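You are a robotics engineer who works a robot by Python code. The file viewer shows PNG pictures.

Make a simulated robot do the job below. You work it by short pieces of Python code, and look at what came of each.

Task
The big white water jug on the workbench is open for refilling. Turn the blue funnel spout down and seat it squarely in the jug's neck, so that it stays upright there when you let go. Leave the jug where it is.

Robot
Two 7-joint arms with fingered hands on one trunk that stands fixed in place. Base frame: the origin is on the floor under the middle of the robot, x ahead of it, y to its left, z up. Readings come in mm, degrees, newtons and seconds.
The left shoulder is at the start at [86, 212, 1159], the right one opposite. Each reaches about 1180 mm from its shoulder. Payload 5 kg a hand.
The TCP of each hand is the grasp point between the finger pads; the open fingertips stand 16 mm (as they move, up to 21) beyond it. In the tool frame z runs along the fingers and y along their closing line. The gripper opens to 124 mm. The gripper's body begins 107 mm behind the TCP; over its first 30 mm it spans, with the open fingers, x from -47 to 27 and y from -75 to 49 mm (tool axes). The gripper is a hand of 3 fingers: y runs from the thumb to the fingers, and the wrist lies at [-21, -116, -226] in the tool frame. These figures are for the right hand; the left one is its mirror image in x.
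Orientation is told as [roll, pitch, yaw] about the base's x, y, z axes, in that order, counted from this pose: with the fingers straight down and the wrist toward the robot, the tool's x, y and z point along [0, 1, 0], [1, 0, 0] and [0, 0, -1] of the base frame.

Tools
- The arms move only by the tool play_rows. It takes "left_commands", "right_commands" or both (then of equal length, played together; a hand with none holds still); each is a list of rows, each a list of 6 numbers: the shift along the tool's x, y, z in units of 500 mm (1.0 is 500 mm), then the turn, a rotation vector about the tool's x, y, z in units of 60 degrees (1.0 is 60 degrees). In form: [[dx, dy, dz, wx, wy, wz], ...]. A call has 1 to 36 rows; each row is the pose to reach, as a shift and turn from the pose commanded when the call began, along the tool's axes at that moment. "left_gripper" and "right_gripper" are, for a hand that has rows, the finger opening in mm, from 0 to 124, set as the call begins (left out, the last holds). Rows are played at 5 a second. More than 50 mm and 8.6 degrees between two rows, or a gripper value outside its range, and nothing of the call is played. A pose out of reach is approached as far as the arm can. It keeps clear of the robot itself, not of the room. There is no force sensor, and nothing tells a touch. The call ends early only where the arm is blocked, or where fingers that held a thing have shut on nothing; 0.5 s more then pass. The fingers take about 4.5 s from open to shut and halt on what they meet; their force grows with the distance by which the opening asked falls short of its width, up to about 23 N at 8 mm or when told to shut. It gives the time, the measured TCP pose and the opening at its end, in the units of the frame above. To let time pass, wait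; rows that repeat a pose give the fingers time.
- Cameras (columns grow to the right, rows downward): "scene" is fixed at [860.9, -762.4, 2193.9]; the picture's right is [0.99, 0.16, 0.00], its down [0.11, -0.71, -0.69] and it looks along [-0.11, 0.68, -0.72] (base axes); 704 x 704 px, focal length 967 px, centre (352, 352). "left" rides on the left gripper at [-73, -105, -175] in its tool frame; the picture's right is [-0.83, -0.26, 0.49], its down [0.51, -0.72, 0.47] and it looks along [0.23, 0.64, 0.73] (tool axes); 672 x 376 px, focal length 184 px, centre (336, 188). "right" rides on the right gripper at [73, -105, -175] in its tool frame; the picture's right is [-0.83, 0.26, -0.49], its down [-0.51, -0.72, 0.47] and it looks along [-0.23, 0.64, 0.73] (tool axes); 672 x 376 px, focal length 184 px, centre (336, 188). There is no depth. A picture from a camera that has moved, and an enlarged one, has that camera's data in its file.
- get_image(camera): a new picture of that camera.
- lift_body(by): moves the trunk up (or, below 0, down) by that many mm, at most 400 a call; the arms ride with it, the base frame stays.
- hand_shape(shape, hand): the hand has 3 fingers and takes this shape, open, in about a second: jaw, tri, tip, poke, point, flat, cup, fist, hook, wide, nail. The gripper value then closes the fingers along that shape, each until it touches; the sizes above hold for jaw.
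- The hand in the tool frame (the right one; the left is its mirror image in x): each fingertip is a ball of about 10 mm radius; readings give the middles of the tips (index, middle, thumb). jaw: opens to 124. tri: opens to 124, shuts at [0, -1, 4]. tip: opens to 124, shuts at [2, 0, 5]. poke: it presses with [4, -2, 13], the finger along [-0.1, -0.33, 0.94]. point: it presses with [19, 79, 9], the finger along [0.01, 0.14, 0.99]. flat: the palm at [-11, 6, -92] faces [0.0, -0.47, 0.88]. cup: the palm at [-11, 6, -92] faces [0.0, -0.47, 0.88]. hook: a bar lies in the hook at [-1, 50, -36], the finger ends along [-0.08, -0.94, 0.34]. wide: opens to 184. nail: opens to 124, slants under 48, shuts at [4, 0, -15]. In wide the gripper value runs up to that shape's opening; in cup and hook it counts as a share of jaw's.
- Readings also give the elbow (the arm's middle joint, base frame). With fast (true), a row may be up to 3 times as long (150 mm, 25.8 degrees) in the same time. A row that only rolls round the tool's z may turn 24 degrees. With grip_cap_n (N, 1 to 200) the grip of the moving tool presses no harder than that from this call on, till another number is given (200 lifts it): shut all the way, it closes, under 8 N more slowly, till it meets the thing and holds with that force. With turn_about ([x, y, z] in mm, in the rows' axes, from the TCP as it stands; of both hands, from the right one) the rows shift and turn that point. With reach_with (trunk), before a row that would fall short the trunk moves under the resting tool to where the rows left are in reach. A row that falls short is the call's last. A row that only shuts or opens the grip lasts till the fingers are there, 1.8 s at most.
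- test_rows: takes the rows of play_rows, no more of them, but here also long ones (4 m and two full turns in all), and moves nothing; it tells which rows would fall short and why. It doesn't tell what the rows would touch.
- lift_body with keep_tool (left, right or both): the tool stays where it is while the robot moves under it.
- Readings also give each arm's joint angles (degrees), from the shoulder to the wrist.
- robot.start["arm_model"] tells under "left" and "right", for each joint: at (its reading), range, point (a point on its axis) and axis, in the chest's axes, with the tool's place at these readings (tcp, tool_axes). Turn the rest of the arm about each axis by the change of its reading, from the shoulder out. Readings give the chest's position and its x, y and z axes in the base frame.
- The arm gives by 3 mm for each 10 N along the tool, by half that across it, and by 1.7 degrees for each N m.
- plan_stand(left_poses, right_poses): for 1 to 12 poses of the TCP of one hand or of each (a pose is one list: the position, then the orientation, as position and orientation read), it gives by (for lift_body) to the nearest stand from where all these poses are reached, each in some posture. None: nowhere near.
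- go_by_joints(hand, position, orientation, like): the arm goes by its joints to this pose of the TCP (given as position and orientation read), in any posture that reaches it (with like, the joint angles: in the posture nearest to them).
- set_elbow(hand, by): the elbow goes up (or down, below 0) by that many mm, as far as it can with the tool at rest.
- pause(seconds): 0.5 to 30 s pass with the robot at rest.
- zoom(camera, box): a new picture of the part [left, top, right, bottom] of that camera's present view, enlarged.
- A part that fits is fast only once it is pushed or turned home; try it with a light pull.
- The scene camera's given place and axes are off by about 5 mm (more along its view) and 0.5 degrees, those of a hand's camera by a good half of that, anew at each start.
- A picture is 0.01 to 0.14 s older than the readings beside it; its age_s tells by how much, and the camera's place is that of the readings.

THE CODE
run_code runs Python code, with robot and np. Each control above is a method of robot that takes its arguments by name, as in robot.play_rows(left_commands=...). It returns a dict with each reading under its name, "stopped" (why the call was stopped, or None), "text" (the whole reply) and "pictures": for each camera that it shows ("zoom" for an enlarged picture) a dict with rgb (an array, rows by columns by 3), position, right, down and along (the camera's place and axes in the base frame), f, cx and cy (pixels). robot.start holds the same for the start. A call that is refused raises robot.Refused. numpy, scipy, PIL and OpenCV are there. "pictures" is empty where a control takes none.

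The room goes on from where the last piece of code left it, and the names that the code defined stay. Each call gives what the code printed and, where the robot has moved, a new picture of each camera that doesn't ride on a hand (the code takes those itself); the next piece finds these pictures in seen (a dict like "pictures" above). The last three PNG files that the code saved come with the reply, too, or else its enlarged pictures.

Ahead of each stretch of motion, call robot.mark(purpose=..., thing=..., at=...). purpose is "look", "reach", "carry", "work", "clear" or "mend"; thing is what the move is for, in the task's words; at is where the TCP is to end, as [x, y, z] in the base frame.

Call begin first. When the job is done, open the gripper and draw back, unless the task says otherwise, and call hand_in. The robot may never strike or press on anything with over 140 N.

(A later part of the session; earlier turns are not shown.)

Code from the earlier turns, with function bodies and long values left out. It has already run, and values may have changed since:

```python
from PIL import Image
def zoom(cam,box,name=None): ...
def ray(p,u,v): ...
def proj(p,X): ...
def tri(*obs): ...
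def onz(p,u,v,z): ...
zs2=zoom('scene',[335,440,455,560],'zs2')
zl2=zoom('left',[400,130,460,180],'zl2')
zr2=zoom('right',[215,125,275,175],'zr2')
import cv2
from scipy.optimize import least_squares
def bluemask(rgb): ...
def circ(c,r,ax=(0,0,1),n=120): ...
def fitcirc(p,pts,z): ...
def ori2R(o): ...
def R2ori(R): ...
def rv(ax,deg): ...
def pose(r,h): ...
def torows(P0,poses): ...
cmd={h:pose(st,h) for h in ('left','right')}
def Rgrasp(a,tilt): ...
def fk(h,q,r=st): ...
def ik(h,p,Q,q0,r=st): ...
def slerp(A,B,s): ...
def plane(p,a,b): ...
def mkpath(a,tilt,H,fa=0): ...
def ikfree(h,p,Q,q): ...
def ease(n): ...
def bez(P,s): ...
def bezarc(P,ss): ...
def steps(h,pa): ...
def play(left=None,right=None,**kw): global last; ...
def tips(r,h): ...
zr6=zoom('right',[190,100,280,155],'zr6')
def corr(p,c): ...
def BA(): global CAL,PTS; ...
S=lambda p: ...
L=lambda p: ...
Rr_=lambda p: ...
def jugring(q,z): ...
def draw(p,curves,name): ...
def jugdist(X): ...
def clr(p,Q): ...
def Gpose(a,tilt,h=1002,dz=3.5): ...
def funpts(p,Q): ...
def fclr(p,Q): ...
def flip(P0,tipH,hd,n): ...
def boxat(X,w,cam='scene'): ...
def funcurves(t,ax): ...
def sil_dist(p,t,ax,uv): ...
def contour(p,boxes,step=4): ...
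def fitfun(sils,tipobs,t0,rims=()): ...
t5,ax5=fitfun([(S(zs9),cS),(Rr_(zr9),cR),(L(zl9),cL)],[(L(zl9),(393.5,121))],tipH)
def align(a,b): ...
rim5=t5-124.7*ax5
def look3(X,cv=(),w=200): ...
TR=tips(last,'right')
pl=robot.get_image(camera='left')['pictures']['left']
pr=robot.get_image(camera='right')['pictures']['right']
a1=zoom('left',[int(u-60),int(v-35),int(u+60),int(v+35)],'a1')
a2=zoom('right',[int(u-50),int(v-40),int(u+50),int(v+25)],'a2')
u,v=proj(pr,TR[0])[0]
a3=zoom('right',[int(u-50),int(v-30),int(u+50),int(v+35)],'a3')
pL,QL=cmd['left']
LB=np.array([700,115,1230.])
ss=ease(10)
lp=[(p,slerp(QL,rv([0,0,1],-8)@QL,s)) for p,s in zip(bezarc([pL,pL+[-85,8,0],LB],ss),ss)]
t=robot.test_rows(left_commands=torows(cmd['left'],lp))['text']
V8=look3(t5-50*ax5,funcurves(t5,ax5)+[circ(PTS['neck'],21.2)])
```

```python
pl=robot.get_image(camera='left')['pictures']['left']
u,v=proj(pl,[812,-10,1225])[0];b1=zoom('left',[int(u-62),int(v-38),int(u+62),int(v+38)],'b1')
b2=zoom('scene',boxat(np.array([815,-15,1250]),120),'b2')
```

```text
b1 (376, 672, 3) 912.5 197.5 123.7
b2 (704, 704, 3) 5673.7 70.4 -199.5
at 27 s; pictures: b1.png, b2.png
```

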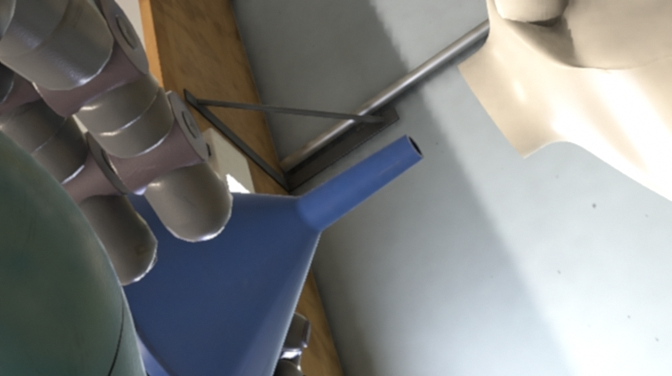

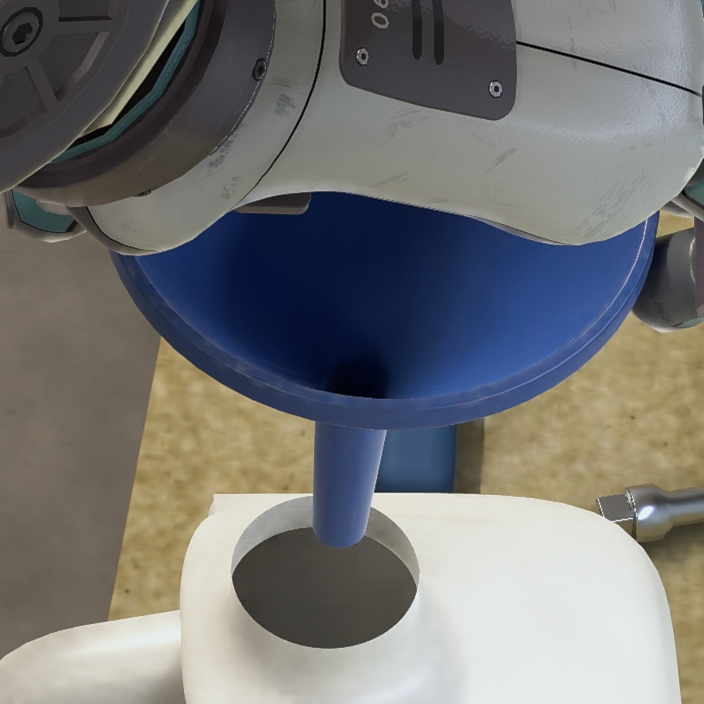

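```python
print('neck',tri((S(b2),325.5,571),(L(b1),490.5,112)))
cS=[(111,258),(130,296),(162,338),(205,375),(260,405),(312,422),(385,429),(455,422),(520,402),(580,366),(628,314),(315,440),(314,480),(313,520),(340,548),(367,528),(376,485),(384,440)]
cL=[(233,193),(270,196),(305,195),(350,168),(400,138),(420,160),(370,196),(325,229),(309,270),(293,318),(275,370)]
cR=contour(V8[2],[[295,40,378,70],[235,100,258,200],[250,205,298,250]])
t8,ax8=fitfun([(S(b2),cS),(L(b1),cL),(Rr_(V8[2]),cR)],[(L(b1),(414.5,146))],t5)
fitfun([(S(b2),cS),(L(b1),cL)],[(L(b1),(414.5,146))],t5)
cv=funcurves(t8,ax8)+[circ(PTS['neck'],21.2)]
draw(S(b2),cv,'o1');draw(L(b1),cv,'o2');draw(Rr_(V8[2]),cv,'o3')
print(sil_dist(L(b1),t8,ax8,np.array(cL,float)).round(1))
```

```text
neck (array([ 811.20931364,   -4.50241066, 1157.58676466]), [0.5, 0.5])
tip [ 814.   -15.1 1188.9] axis [-0.028  0.03  -0.999] tilt 2.3 rim [ 817.4  -18.8 1313.5] rms 1.0
tip [ 814.5  -15.6 1189.4] axis [-0.026  0.034 -0.999] tilt 2.5 rim [ 817.8  -19.9 1314. ] rms 0.46
[-0.2 -0.  -0.4 -0.5 -0.5 -0.8 -0.8 -0.6 -0.3 -0.6 -1.2]
at 27 s; pictures: o1.png, o2.png, o3.png
```

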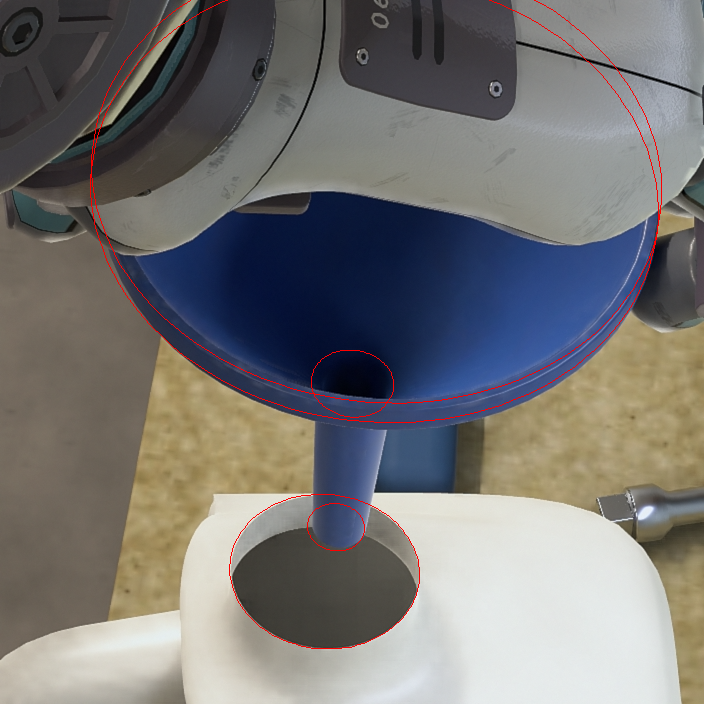

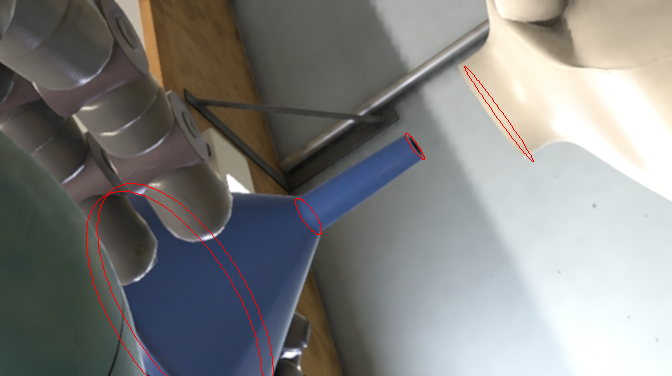

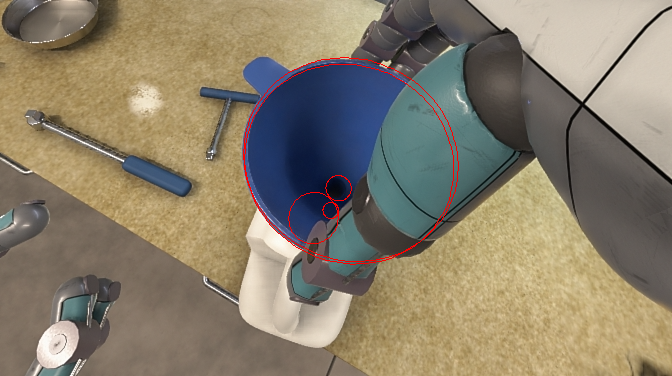

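```python
t8=np.array([814.5,-15.6,1189.4]);ax8=np.array([-.027,.032,-.999]);ax8/=np.linalg.norm(ax8)
N=np.array([811.2,-4.5,1157.6])
pc,Qc=cmd['right'];C=align(ax8,[0,0,-1.])
tT=N+[0,0,-62];ss=ease(14)
ts=bezarc([t8,[N[0],N[1],1178],[N[0],N[1],1170],[N[0],N[1],1150],tT],ss)
rp=[]
for t,s in zip(ts,ss):
    Cs=slerp(np.eye(3),C,min(1,s*2));rp.append((t+Cs@(pc-t8),Cs@Qc))
t=robot.test_rows(right_commands=torows(cmd['right'],rp))['text'];print(t)
if t.startswith('every'):
    robot.mark(purpose='carry',thing='blue funnel',at=(rp[-1][0]-[0,0,8]).tolist())
    play(right=rp);r9=last
def lookN(cv=()):
    pl=robot.get_image(camera='left')['pictures']['left']
    u,v=proj(pl,[812,-4,1185])[0];b1=zoom('left',[int(u-62),int(v-38),int(u+62),int(v+38)])
    b2=zoom('scene',boxat(np.array([812,-4,1200]),130))
    pr=robot.get_image(camera='right')['pictures']['right']
    u,v=proj(pr,[812,-4,1210])[0];u=np.clip(u,110,562);v=np.clip(v,65,311);b3=zoom('right',[int(u-110),int(v-65),int(u+110),int(v+65)])
    draw(S(b2),cv,'o1');draw(L(b1),cv,'o2');draw(Rr_(b3),cv,'o3')
    return b2,b1,b3
DN=np.array([0,0,-1.])
V9=lookN(funcurves(tT,DN)+[circ(N,21.2)])
```

```text
every row is in reach
right fingertips at the last pose, as now bent (base frame): [[872.0, 14.0, 1210.0], [872.0, -9.0, 1202.0], [747.0, -16.0, 1214.0]]
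right err [-2.9 -2.6  4.5] [-0.05  0.1  -0.29]
clock: 30.1
left_position: [698.1, 114.2, 1230.3]
left_orientation: [97.1, 0.2, -102.9]
left_grip_width: 46.1
left_shape: jaw
left_fingertips: [[-8.0, 32.8, 5.0], [16.0, 32.3, 4.8], [0.0, -34.2, 3.4]]
left_joint angles: [-30.9, 109.9, 69.8, 133.7, -23.7, -14.2, 29.1]
left_elbow: [265.5, 649.0, 1237.5]
right_position: [811.3, -6.9, 1218.5]
right_orientation: [21.1, 2.5, 9.7]
right_grip_width: 98.5
right_shape: wide
right_fingertips: [[8.4, 51.3, 4.6], [-14.1, 55.1, 4.9], [0.4, -68.0, 2.8]]
right_joint angles: [-27.3, 144.6, 78.7, 90.9, -78.6, 58.7, -124.9]
right_elbow: [443.0, -460.0, 1362.6]
right joints allow a turn about the tool's z of: [10.0, -30.0]
trunk travel left (down, up): [-352.0, 211.0]
chest position: [67.5, -0.6, 1168.9]
chest axes: [[0.8447, 0.0001, -0.5353], [0.0, 1.0, 0.0002], [0.5353, -0.0001, 0.8447]]
None (376, 672, 3) 912.5 103.5 168.2
None (704, 704, 3) 5237.3 108.3 -249.1
None (376, 672, 3) 533.5 338.9 78.1
at 30 s; pictures: scene, o1.png, o2.png, o3.png
```

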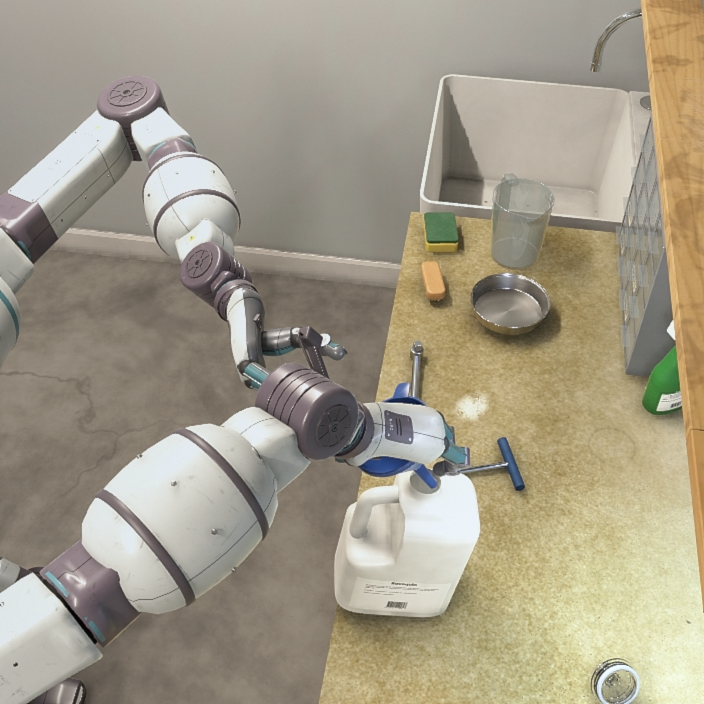

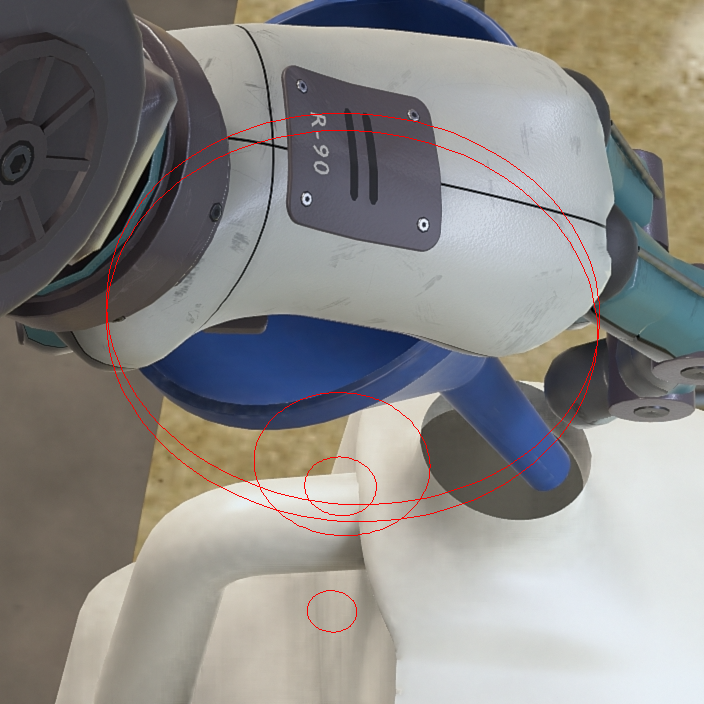

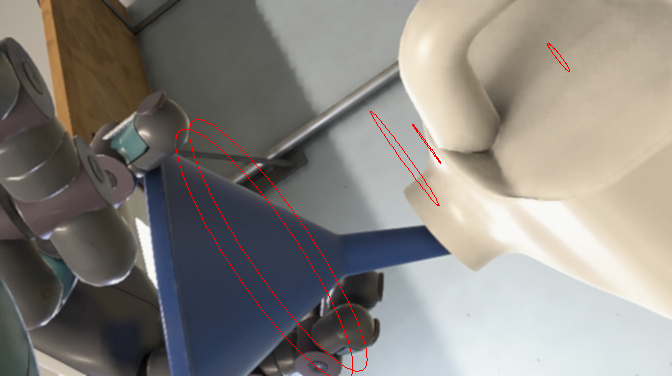

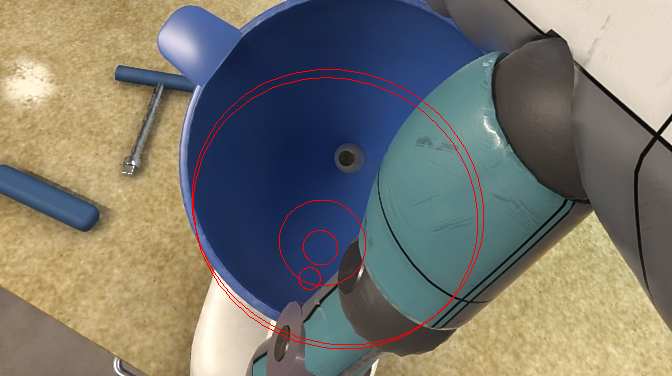

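```python
c1=zoom('scene',[320,440,510,630],'c1')
pl=robot.get_image(camera='left')['pictures']['left']
u,v=proj(pl,[820,-4,1130])[0];print(u,v)
c2=zoom('left',[int(u-150),int(v-95),int(u+190),int(v+95)],'c2')
c3=zoom('scene',[395,450,455,510],'c3')
```

```text
c1 (704, 704, 3) 3583.4 118.6 -326.1
411.5303841933352 178.4469943698344
c2 (376, 672, 3) 364.5 148.2 207.8
c3 (704, 704, 3) 11347.4 -504.5 -1149.9
at 30 s; pictures: c1.png, c2.png, c3.png
```

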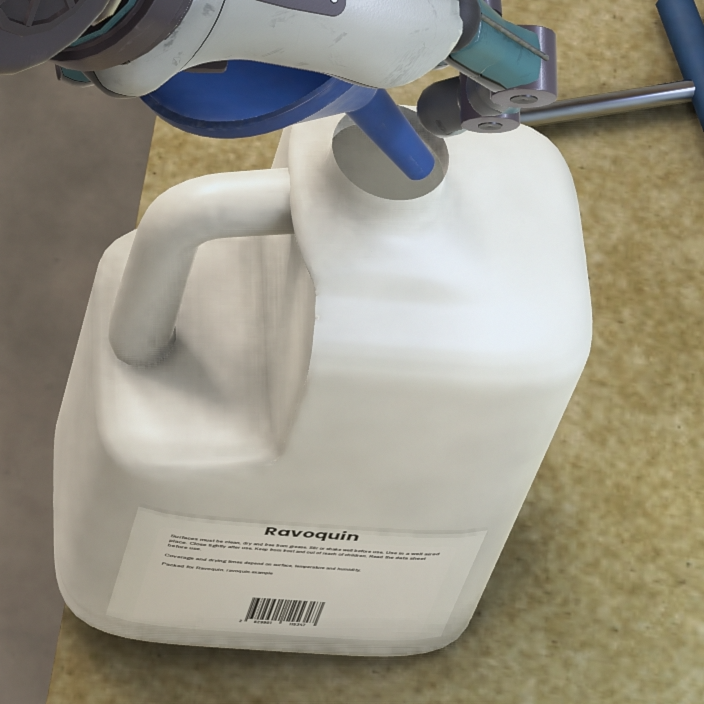

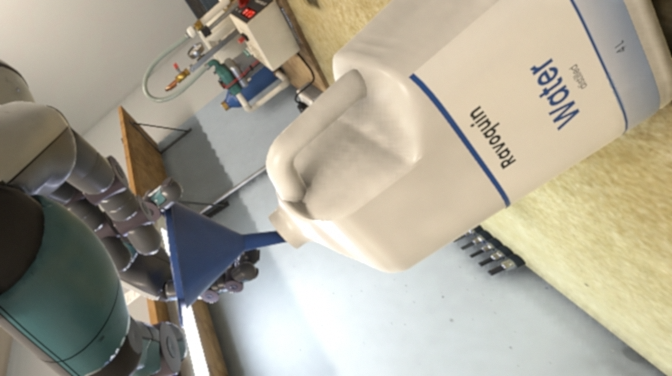

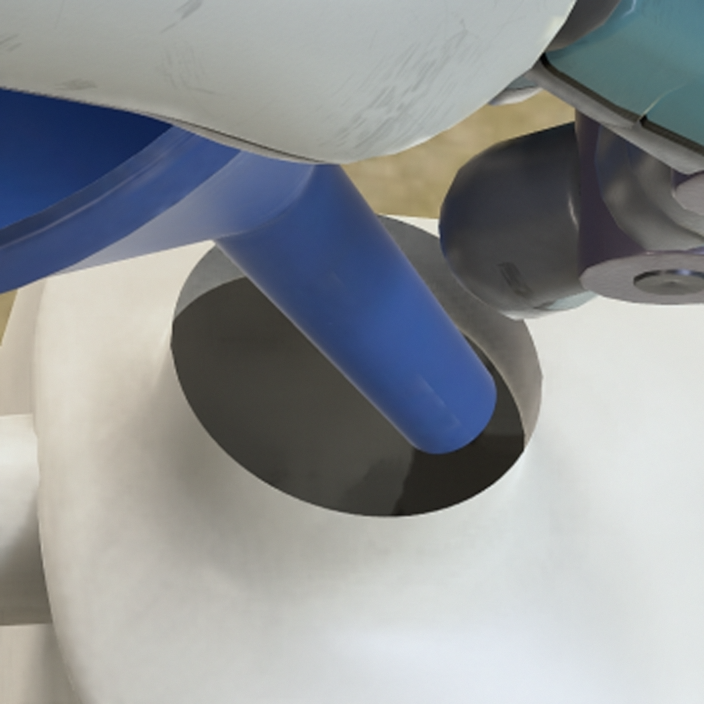

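```python
b2,b1,b3=V9
cS=[(141,372),(170,400),(215,422),(260,429),(305,424),(400,400),(445,399),(490,446),(530,486),(550,491),(570,466),(540,420),(500,365),(272,22),(470,8),(512,42)]
cL=[(175,153),(240,184),(330,231),(380,230),(420,226),(440,256),(390,267),(340,280),(280,329),(230,371),(146,190),(170,365)]
cR=[(186,115),(180,160),(186,210),(208,255),(245,297),(275,318),(250,22),(280,5)]
def fit2(sils,t0,ax0):
    def un(x):
        ax=np.array([x[3],x[4],-1.]);return x[:3],ax/np.linalg.norm(ax)
    def f(x):
        t,ax=un(x);return np.concatenate([sil_dist(p,t,ax,np.array(uv,float)) for p,uv in sils])
    s=least_squares(f,[*t0,ax0[0],ax0[1]],loss='soft_l1',f_scale=.7,x_scale=[1,1,1,.01,.01])
    t,ax=un(s.x);print('tip',t.round(1),'axis',ax.round(3),'tilt',np.degrees(np.arccos(-ax[2])).round(1),'rim',(t-124.7*ax).round(1));print(s.fun.round(1))
    return t,ax
PROF=[(0,5.9),(52.7,8.4),(118.2,57.0),(124.7,57.0)]
t9,ax9=fit2([(S(b2),cS),(L(b1),cL),(Rr_(b3),cR)],[858,5,1155],[.5,0])
N9,e=tri((S(c3),357,364),(L(b1),441,232));print('neck',N9,e)
print(tips(last,'right').round(1))
p,Q=pose(last,'right');print('rim in tool',Q.T@(t9-124.7*ax9-p),Q.T@ax9)
for T in tips(last,'right'):
    d=T-t9;print('s',round(-d@ax9,1),'radial',round(np.linalg.norm(d-(d@ax9)*ax9),1))
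ey=rv([0,0,1],9.5)@[0,1,0];ex=rv([0,0,1],9.5)@[1,0,0]
for arm in (55,65,75):
  for th in (8,9,10):
    piv=np.array([N[0],N[1],900])+ex*arm;print(arm,th,(piv+rv(ey,th)@(N-piv)).round(1))
RJ=rv(ey,9)@rv([0,0,1],9.5);print('tip in neck frame',RJ.T@(t9-N9),RJ.T@ax9)
cv=funcurves(t9,ax9)+[circ(N9,21.2,RJ[:,2])]
draw(S(b2),cv,'o1');draw(L(b1),cv,'o2');draw(Rr_(b3),cv,'o3')
```

```text
tip [ 861.1    2.3 1154.5] axis [ 0.481  0.089 -0.872] tilt 29.3 rim [ 801.1   -8.9 1263.3]
[-1.2 -0.8 -0.1  0.3  0.2 -0.6 -0.7 -0.5 -0.7 -1.2 -0.4 -0.  -0.1 -0.9
 -0.7 -0.5  0.3  0.9  0.3  0.3  0.1 -0.8 -0.5 -1.  -4.8 -7.7 -1.8 -0.1
  1.4  1.   0.7 -0.9 -2.1 -2.5  0.8  0.1]
neck [ 849.90922499    1.2246149  1164.19118097] [0.1, 0.1]
[[ 860.2   11.1 1215. ]
 [ 867.1   -8.9 1206.5]
 [ 744.   -17.  1219. ]]
rim in tool [ 15.70737037 -12.30780035 -41.40589319] [-0.299367    0.52657205  0.79567661]
s 52.4 radial 31.5
s 43.4 radial 31.2
s 114.3 radial 72.0
55 8 [ 847.1    1.5 1162.7]
55 9 [ 851.6    2.3 1163. ]
55 10 [ 856.1    3.  1163.2]
65 8 [ 847.2    1.5 1164.1]
65 9 [ 851.7    2.3 1164.6]
65 10 [ 856.3    3.  1165. ]
75 8 [ 847.3    1.5 1165.5]
75 9 [ 851.9    2.3 1166.2]
75 10 [ 856.4    3.1 1166.7]
tip in neck frame [12.56639875 -0.82485728 -7.81330685] [ 0.6193937   0.00885239 -0.78503062]
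at 30 s; pictures: o1.png, o2.png, o3.png
```

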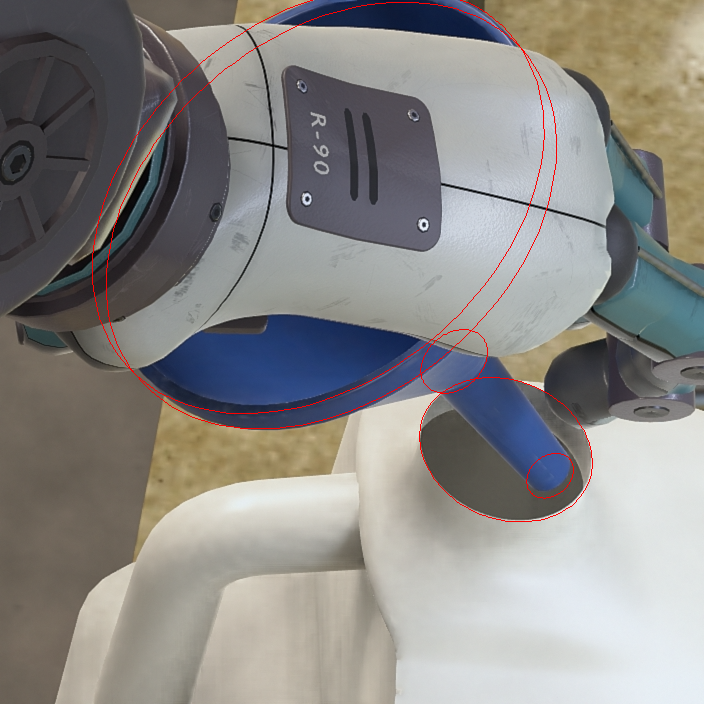

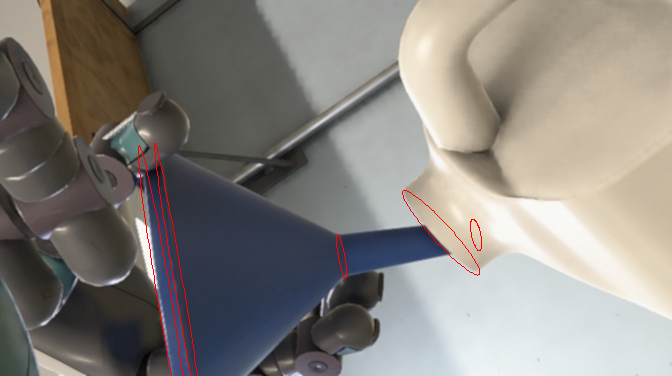

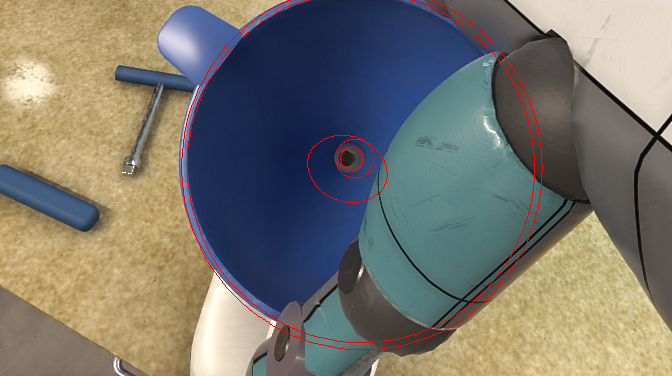

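```python
def rect(p,c,R,half=24,n=340):
    g=np.linspace(-half,half,n);U,Vv=np.meshgrid(g,-g)
    X=c+U.reshape(-1,1)*R[:,0]+Vv.reshape(-1,1)*R[:,1]
    uv=proj(p,X).astype(np.float32).reshape(n,n,2)
    im=cv2.remap(p['rgb'],uv[...,0],uv[...,1],cv2.INTER_CUBIC).astype(float)
    gr=im.mean(2);k=(gr<np.percentile(gr[U**2+Vv**2<19**2],60))
    lo,hi=np.percentile(gr[k],1)-4,np.percentile(gr[k],99)+12
    return np.clip((im-lo)/(hi-lo)*255,0,255).astype(np.uint8)
RJ0=rv([0,0,1],9.5);c0=N-[0,0,13]
ims=[rect(S(zs2),c0,RJ0),rect(Rr_(zr2),c0,RJ0),rect(L(zl2),c0,RJ0),rect(Rr_(zr6),c0,RJ0),rect(S(V8[0]),c0,RJ0),rect(S(c3),N9-12*RJ[:,2],RJ)]
Image.fromarray(np.vstack([np.hstack(ims[:3]),np.hstack(ims[3:])])).save('o1.png')
pr=robot.get_image(camera='right')['pictures']['right'];u,v=proj(pr,t9)[0]
c4=zoom('right',[int(u-30),int(v-17),int(u+30),int(v+17)]);Image.fromarray(np.clip(c4['rgb']*2.0,0,255).astype(np.uint8)).save('o2.png')
Image.fromarray(np.clip((c3['rgb']-20.)*3.5,0,255).astype(np.uint8)).save('o3.png')
```

```text
None (376, 672, 3) 2039.7 302.8 -99.5
at 30 s; pictures: o1.png, o2.png, o3.png
```

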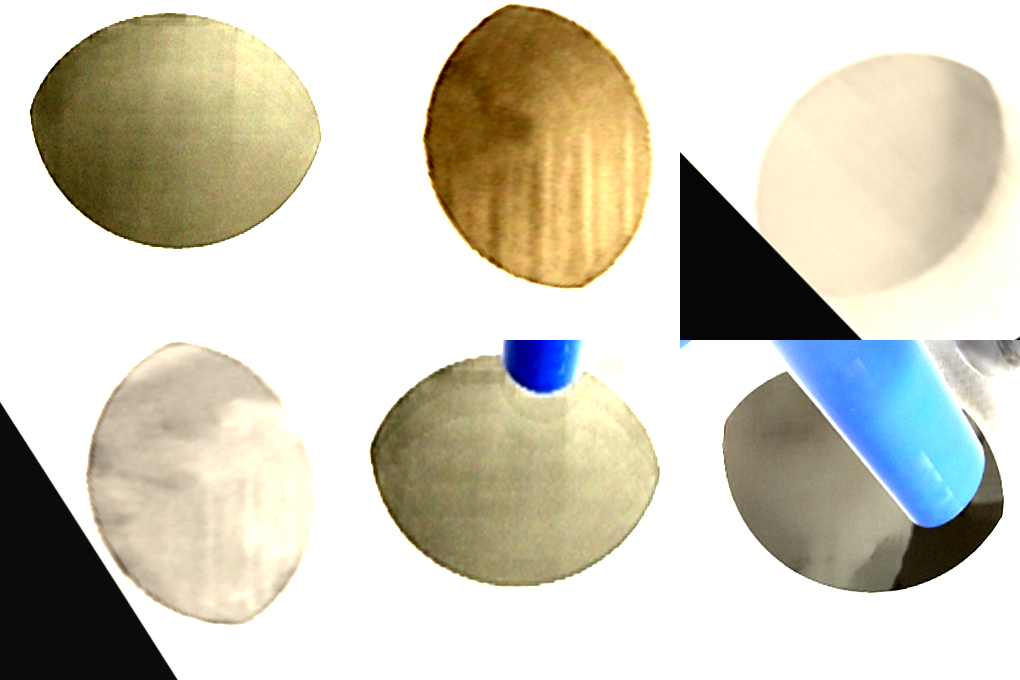

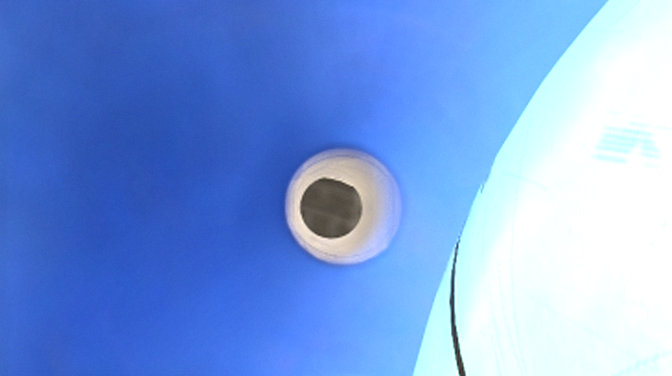

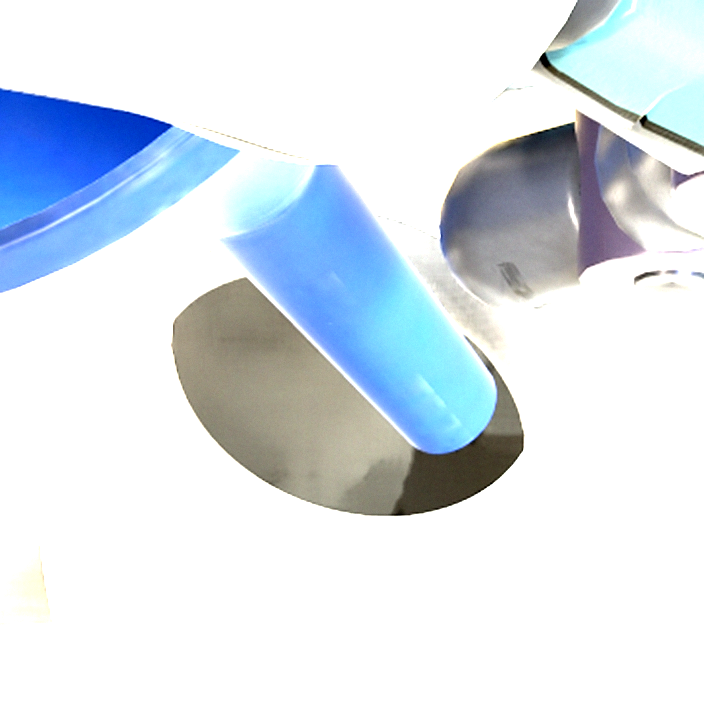

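```python
pc,Qc=cmd['right']
robot.mark(purpose='mend',thing='water jug',at=(pc+[-3,0,34]).tolist())
play(right=[(pc+np.array([-3,-.5,20])*s,Qc) for s in ease(8)]);r10=last
V10=lookN([circ(N,21.2)])
```

```text
right err [-2.  -2.   1.3] [-0.12  0.49 -0.09]
clock: 31.9
left_position: [698.9, 114.2, 1230.5]
left_orientation: [97.0, 0.2, -102.9]
left_grip_width: 46.1
left_shape: jaw
left_fingertips: [[-8.0, 32.8, 5.0], [16.0, 32.3, 4.8], [0.0, -34.2, 3.4]]
left_joint angles: [-30.8, 109.9, 69.8, 133.7, -23.6, -14.2, 29.0]
left_elbow: [265.5, 649.0, 1237.5]
right_position: [809.2, -6.8, 1235.3]
right_orientation: [21.1, 2.9, 9.9]
right_grip_width: 99.2
right_shape: wide
right_fingertips: [[8.4, 51.3, 4.6], [-14.1, 55.1, 4.9], [2.0, -69.0, 3.2]]
right_joint angles: [-26.7, 144.9, 79.8, 89.8, -77.4, 60.7, -125.5]
right_elbow: [446.2, -459.1, 1363.6]
right joints allow a turn about the tool's z of: [10.0, -30.0]
trunk travel left (down, up): [-352.0, 211.0]
chest position: [70.2, -0.6, 1169.9]
chest axes: [[0.844, 0.0, -0.5363], [0.0, 1.0, 0.0], [0.5363, 0.0, 0.844]]
None (376, 672, 3) 912.5 108.4 163.3
None (704, 704, 3) 5237.3 108.3 -249.1
None (376, 672, 3) 533.5 338.9 60.7
at 32 s; pictures: scene, o1.png, o2.png, o3.png
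```

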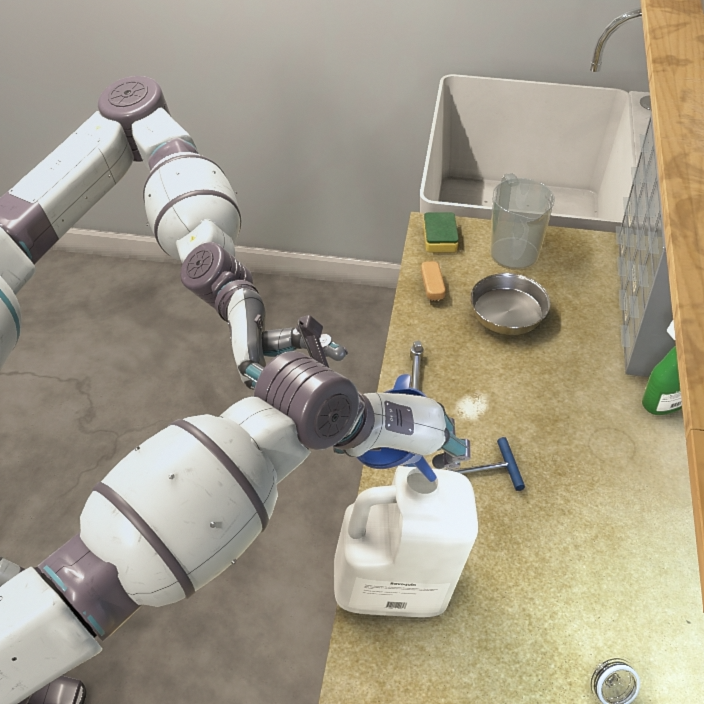

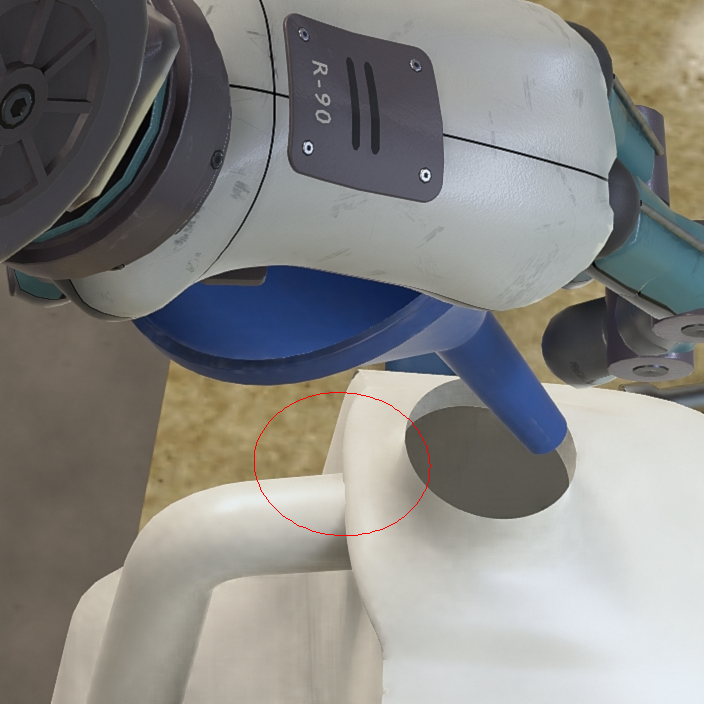

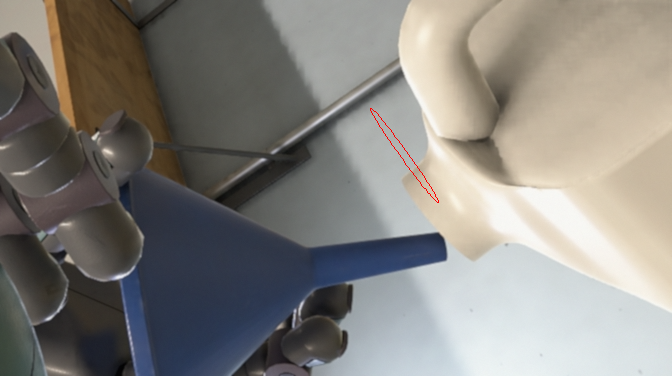

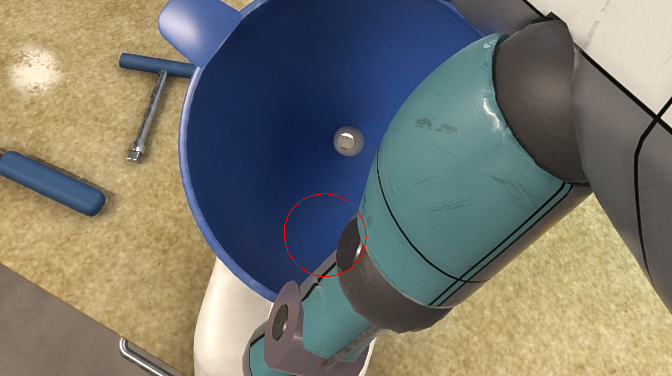

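```python
pl=robot.get_image(camera='left')['pictures']['left']
u,v=proj(L(pl),[850,0,1166])[0]
d1=zoom('left',[int(u-28),int(v-16),int(u+28),int(v+16)],'d1')
d2=zoom('scene',[395,445,455,505],'d2')
d3=zoom('scene',[320,440,510,630],'d3')
b2,b1,b3=V10
cS=[(134,322),(165,353),(215,377),(265,385),(320,379),(400,358),(442,356),(485,405),(528,450),(545,454),(567,430),(535,380),(492,318)]
cL=[(150,170),(220,203),(300,243),(360,242),(430,233),(440,262),(380,274),(320,286),(260,330),(210,370),(121,280),(133,365)]
cR=[(186,95),(178,140),(184,190),(206,240),(240,279),(272,301)]
t10,ax10=fit2([(S(b2),cS),(L(b1),cL)],[858,5,1168],[.5,0])
t10b,ax10b=fit2([(S(b2),cS),(L(b1),cL),(Rr_(b3),cR)],[858,5,1168],[.5,0])
N10,e=tri((S(b2),491,448),(L(b1),437,220));print('neck',N10,e)
RJ=rv(ey,8)@rv([0,0,1],9.5);print('tip in neck frame',RJ.T@(t10-N10),RJ.T@ax10)
```

```text
d1 (376, 672, 3) 2167.1 -439.5 35.2
d2 (704, 704, 3) 11347.4 -504.5 -1091.2
d3 (704, 704, 3) 3583.4 118.6 -326.1
tip [ 861.7   -1.8 1171.5] axis [ 0.51   0.063 -0.858] tilt 30.9 rim [ 798.1   -9.6 1278.5]
[-3.6 -3.  -1.4  0.4  0.8 -1.4 -1.8 -0.9 -0.7 -2.8 -1.3 -0.4  0.2  0.1
  1.2  1.7  0.   0.6  0.3 -0.4 -0.5 -3.  -6.5 -0.6  0.2]
tip [ 857.8    5.6 1165.5] axis [ 0.458  0.094 -0.884] tilt 27.9 rim [ 800.6   -6.1 1275.8]
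[ -0.9  -0.6  -0.1   0.5   0.7  -0.3  -1.3  -0.9  -1.1  -0.1   0.8   0.3
   0.    0.5   0.9   0.5   1.1   1.1  -1.8  -2.2  -0.6  -7.8 -11.5  -0.5
   0.9   2.7   2.4   1.3  -0.   -1.4  -2.4]
neck [8.45898449e+02 7.48291409e-01 1.16361396e+03] [0.7, 0.7]
tip in neck frame [13.95109885 -5.09322912  9.89901763] [ 0.62770359 -0.02224527 -0.77813454]
at 32 s; pictures: d1.png, d2.png, d3.png
```

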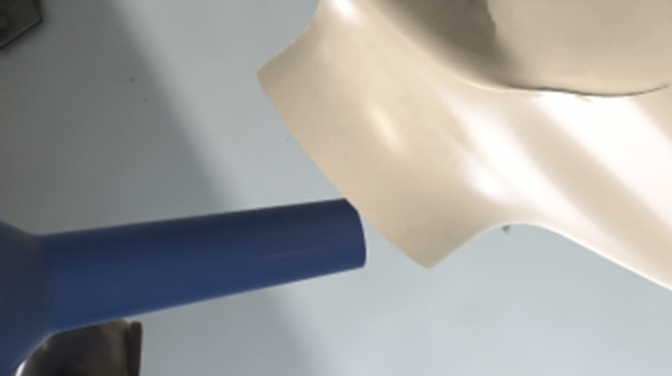

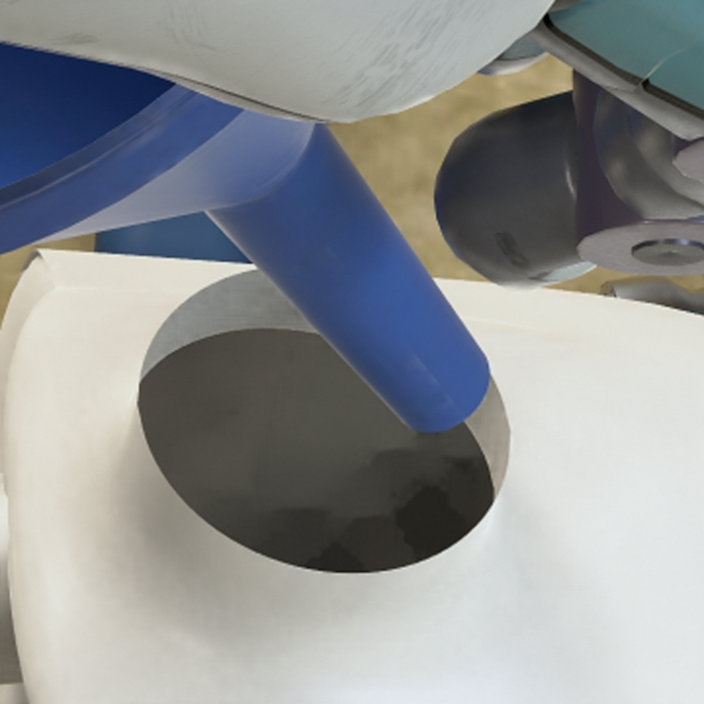

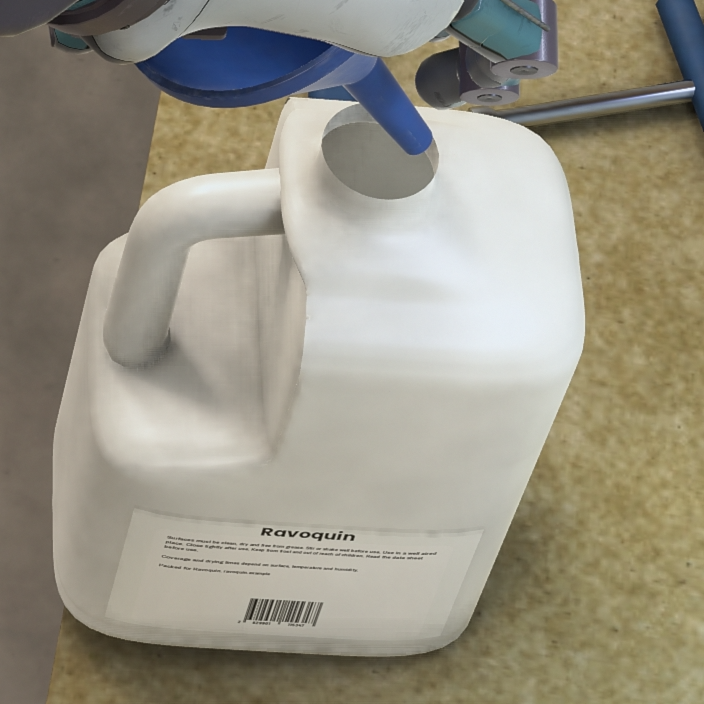

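```python
tt,e=tri((S(d2),450,388),(L(d1),356,232));print(tt,e)
bb,e=tri((S(d2),262,158),(L(d1),50,283));print(bb,e,(tt-bb)/np.linalg.norm(tt-bb),np.linalg.norm(tt-bb))
N10,e=tri((S(d2),324,420),(L(d1),343,170));print('neck',N10,e,RJ.T@(tt-N10))
t10=tt;ax10=np.array([.49,.075,-.868]);ax10/=np.linalg.norm(ax10)
pc,Qc=cmd['right']
def carryto(t,C,t0=None,P0=None):
    t0=t10 if t0 is None else t0;P0=cmd['right'] if P0 is None else P0
    return (np.array(t)+C@(P0[0]-t0),C@P0[1])
for fr in (.3,.5,.7,1.):
  for yaw in (0,-15,-30,-45):
    C=rv([0,0,1],yaw)@slerp(np.eye(3),align(ax10,DN),fr);ax=C@ax10
    pa=[carryto(t10*(1-s)+N*s,slerp(np.eye(3),C,s)) for s in (.25,.5,.75,1)]+[carryto(N+ax*d,C) for d in (35,68)]
    q=np.array(last['right_joint angles']);es=[]
    for P in pa: q,e=ik('right',*P,q,last);es.append(round(e))
    print(fr,yaw,es,q.round(),robot.test_rows(right_commands=torows(cmd['right'],pa))['text'].split('\n')[0].replace('right hand would fall short','').replace('(1 is at the shoulder)','')[:200])
```

```text
[ 858.96821953    3.07251664 1168.37154595] [1.2, 1.2]
[ 836.41149798   -3.2540204  1213.54861914] [0.9, 0.9] [ 0.44324411  0.12431772 -0.88773857] 50.89006485055825
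neck [8.45873366e+02 9.38262890e-01 1.16330292e+03] [0.6, 0.6] [12.43298397 -0.0562905   6.8657813 ]
0.3 0 [0, 0, 0, 0, 0, 0] [ -30.  145.   78.   90.  -74.   63. -126.] every row is in reach
0.3 -15 [0, 0, 0, 0, 0, 0] [ -26.  146.   74.   94.  -81.   63. -105.] every row is in reach
0.3 -30 [0, 0, 0, 2, 0, 0] [-35. 146.  87.  97. -95.  77. -86.] : row 4 (row 4: joint 2 at its end ; short by 4.0 mm and 4.0 degrees; another posture of the arm reaches the last pose; with reach_with the robot looks for a place from which the rows are in reach)
0.3 -45 [0, 0, 9, 24, 18, 12] [ -37.  147.   90.  100. -101.   85.  -69.] : row 3, 4, 5, 6 (row 3: joint 2 at its end ; short by 7.0 mm and 9.0 degrees; another posture of the arm reaches the last pose; with reach_with the robot looks for a place from which the rows are in 
0.5 0 [0, 0, 0, 2, 0, 0] [ -38.  147.   89.   85.  -76.   74. -126.] : row 4, 5, 6 (row 4: joint 2 at its end ; short by 6.0 mm and 3.0 degrees; another posture of the arm reaches the last pose; with reach_with the robot looks for a place from which the rows are in rea
0.5 -15 [0, 0, 0, 1, 0, 0] [ -36.  146.   88.   90.  -83.   74. -107.] : row 4 (row 4: joint 2 at its end ; short by 4.0 mm and 2.0 degrees; another posture of the arm reaches the last pose; with reach_with the robot looks for a place from which the rows are in reach)
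0.5 -30 [0, 0, 1, 8, 3, 0] [-36. 147.  89.  93. -90.  79. -88.] : row 4, 5 (row 4: joint 2 at its end ; short by 9.0 mm and 10.0 degrees; another posture of the arm reaches the last pose; with reach_with the robot looks for a place from which the rows are in reach
0.5 -45 [0, 0, 10, 22, 16, 10] [-37. 147.  90.  96. -95.  84. -71.] : row 3, 4, 5, 6 (row 3: joint 2 at its end ; short by 8.0 mm and 11.0 degrees; another posture of the arm reaches the last pose; with reach_with the robot looks for a place from which the rows are in
0.7 0 [0, 2, 12, 22, 18, 15] [ -39.  147.   90.   83.  -73.   77. -127.] : row 3, 4, 5, 6 (row 3: joint 2 at its end ; short by 7.0 mm and 7.0 degrees; another posture of the arm reaches the last pose; with reach_with the robot looks for a place from which the rows are in 
0.7 -15 [0, 0, 8, 15, 10, 6] [ -38.  147.   90.   86.  -79.   78. -109.] : row 3, 4, 5, 6 (row 3: joint 2 at its end ; short by 6.0 mm and 7.0 degrees; another posture of the arm reaches the last pose; with reach_with the robot looks for a place from which the rows are in 
0.7 -30 [0, 0, 8, 15, 9, 4] [-37. 147.  90.  90. -84.  80. -91.] : row 3, 4, 5, 6 (row 3: joint 2 at its end ; short by 6.0 mm and 10.0 degrees; another posture of the arm reaches the last pose; with reach_with the robot looks for a place from which the rows are in
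0.7 -45 [0, 1, 12, 21, 15, 9] [-37. 147.  90.  93. -89.  83. -73.] : row 3, 4, 5, 6 (row 3: joint 2 at its end ; short by 7.0 mm and 13.0 degrees; another posture of the arm reaches the last pose; with reach_with the robot looks for a place from which the rows are in
1.0 0 [0, 17, 34, 51, 44, 38] [ -39.  147.   90.   81.  -68.   81. -127.] : row 2, 3, 4, 5, 6 (row 2: joint 2 at its end ; short by 4.0 mm and 8.0 degrees; another posture of the arm reaches the last pose; with reach_with the robot looks for a place from which the rows are 
1.0 -15 [0, 12, 25, 36, 29, 23] [ -39.  147.   90.   83.  -72.   81. -111.] : row 2, 3, 4, 5, 6 (row 2: joint 2 at its end ; short by 3.0 mm and 8.0 degrees; another posture of the arm reaches the last pose; with reach_with the robot looks for a place from which the rows are 
1.0 -30 [0, 8, 18, 26, 19, 13] [-38. 147.  90.  85. -76.  82. -93.] : row 2, 3, 4, 5, 6 (row 2: joint 2 at its end ; short by 4.0 mm and 7.0 degrees; another posture of the arm reaches the last pose; with reach_with the robot looks for a place from which the rows are 
1.0 -45 [0, 5, 15, 22, 15, 9] [-38. 147.  90.  89. -81.  83. -76.] : row 2, 3, 4, 5, 6 (row 2: joint 2 at its end ; short by 4.0 mm and 7.0 degrees; another posture of the arm reaches the last pose; with reach_with the robot looks for a place from which the rows are
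at 32 s; pictures: scene
```

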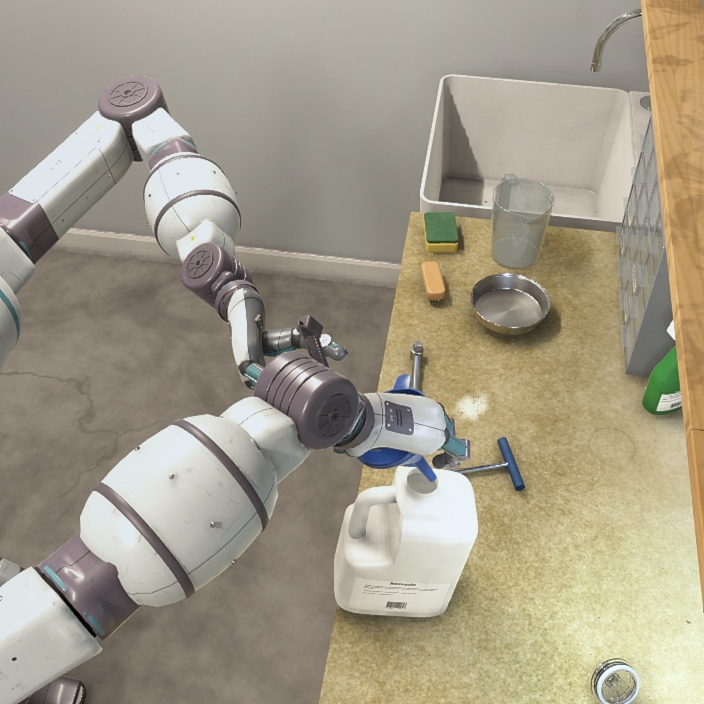

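```python
ax10=np.array([.47,.09,-.878]);ax10/=np.linalg.norm(ax10)
tE=N+[1.0,0,1];ss=ease(16)
C=rv([0,0,1],-8)@slerp(np.eye(3),align(ax10,DN),.3)
rp=[carryto(t,slerp(np.eye(3),C,s)) for t,s in zip(bezarc([t10,(t10+tE)/2+[0,0,1],tE],ss),ss)]
t=robot.test_rows(right_commands=torows(cmd['right'],rp))['text'];print(t)
if t.startswith('every'):
    robot.mark(purpose='mend',thing='water jug',at=rp[-1][0].tolist())
    play(right=rp);r11=last
V11=lookN(funcurves(tE,C@ax10)+[circ(N,21.2)])
```

```text
every row is in reach
right fingertips at the last pose, as now bent (base frame): [[824.0, 5.0, 1220.0], [827.0, -17.0, 1211.0], [706.0, -6.0, 1242.0]]
right err [ 0.3 -1.6 -0.1] [ 0.2  -0.26 -0.01]
clock: 35.6
left_position: [699.3, 114.2, 1230.2]
left_orientation: [97.0, 0.2, -102.9]
left_grip_width: 46.1
left_shape: jaw
left_fingertips: [[-8.0, 32.8, 5.0], [16.0, 32.3, 4.8], [0.0, -34.2, 3.4]]
left_joint angles: [-30.9, 109.9, 69.8, 133.7, -23.7, -14.2, 29.1]
left_elbow: [265.5, 649.0, 1237.5]
right_position: [774.4, -6.8, 1230.6]
right_orientation: [21.2, 10.7, 2.0]
right_grip_width: 92.3
right_shape: wide
right_fingertips: [[8.0, 49.3, 4.7], [-15.1, 52.0, 4.7], [1.0, -62.3, 3.9]]
right_joint angles: [-24.0, 145.2, 78.3, 92.3, -75.0, 66.9, -114.8]
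right_elbow: [435.4, -457.5, 1381.7]
right joints allow a turn about the tool's z of: [10.0, -50.0]
trunk travel left (down, up): [-352.0, 211.0]
chest position: [70.5, -0.6, 1170.2]
chest axes: [[0.844, 0.0, -0.5363], [0.0, 1.0, 0.0], [0.5363, 0.0, 0.844]]
None (376, 672, 3) 912.5 108.4 163.3
None (704, 704, 3) 5237.3 108.3 -249.1
None (376, 672, 3) 533.5 318.6 141.7
at 36 s; pictures: scene, o1.png, o2.png, o3.png
```

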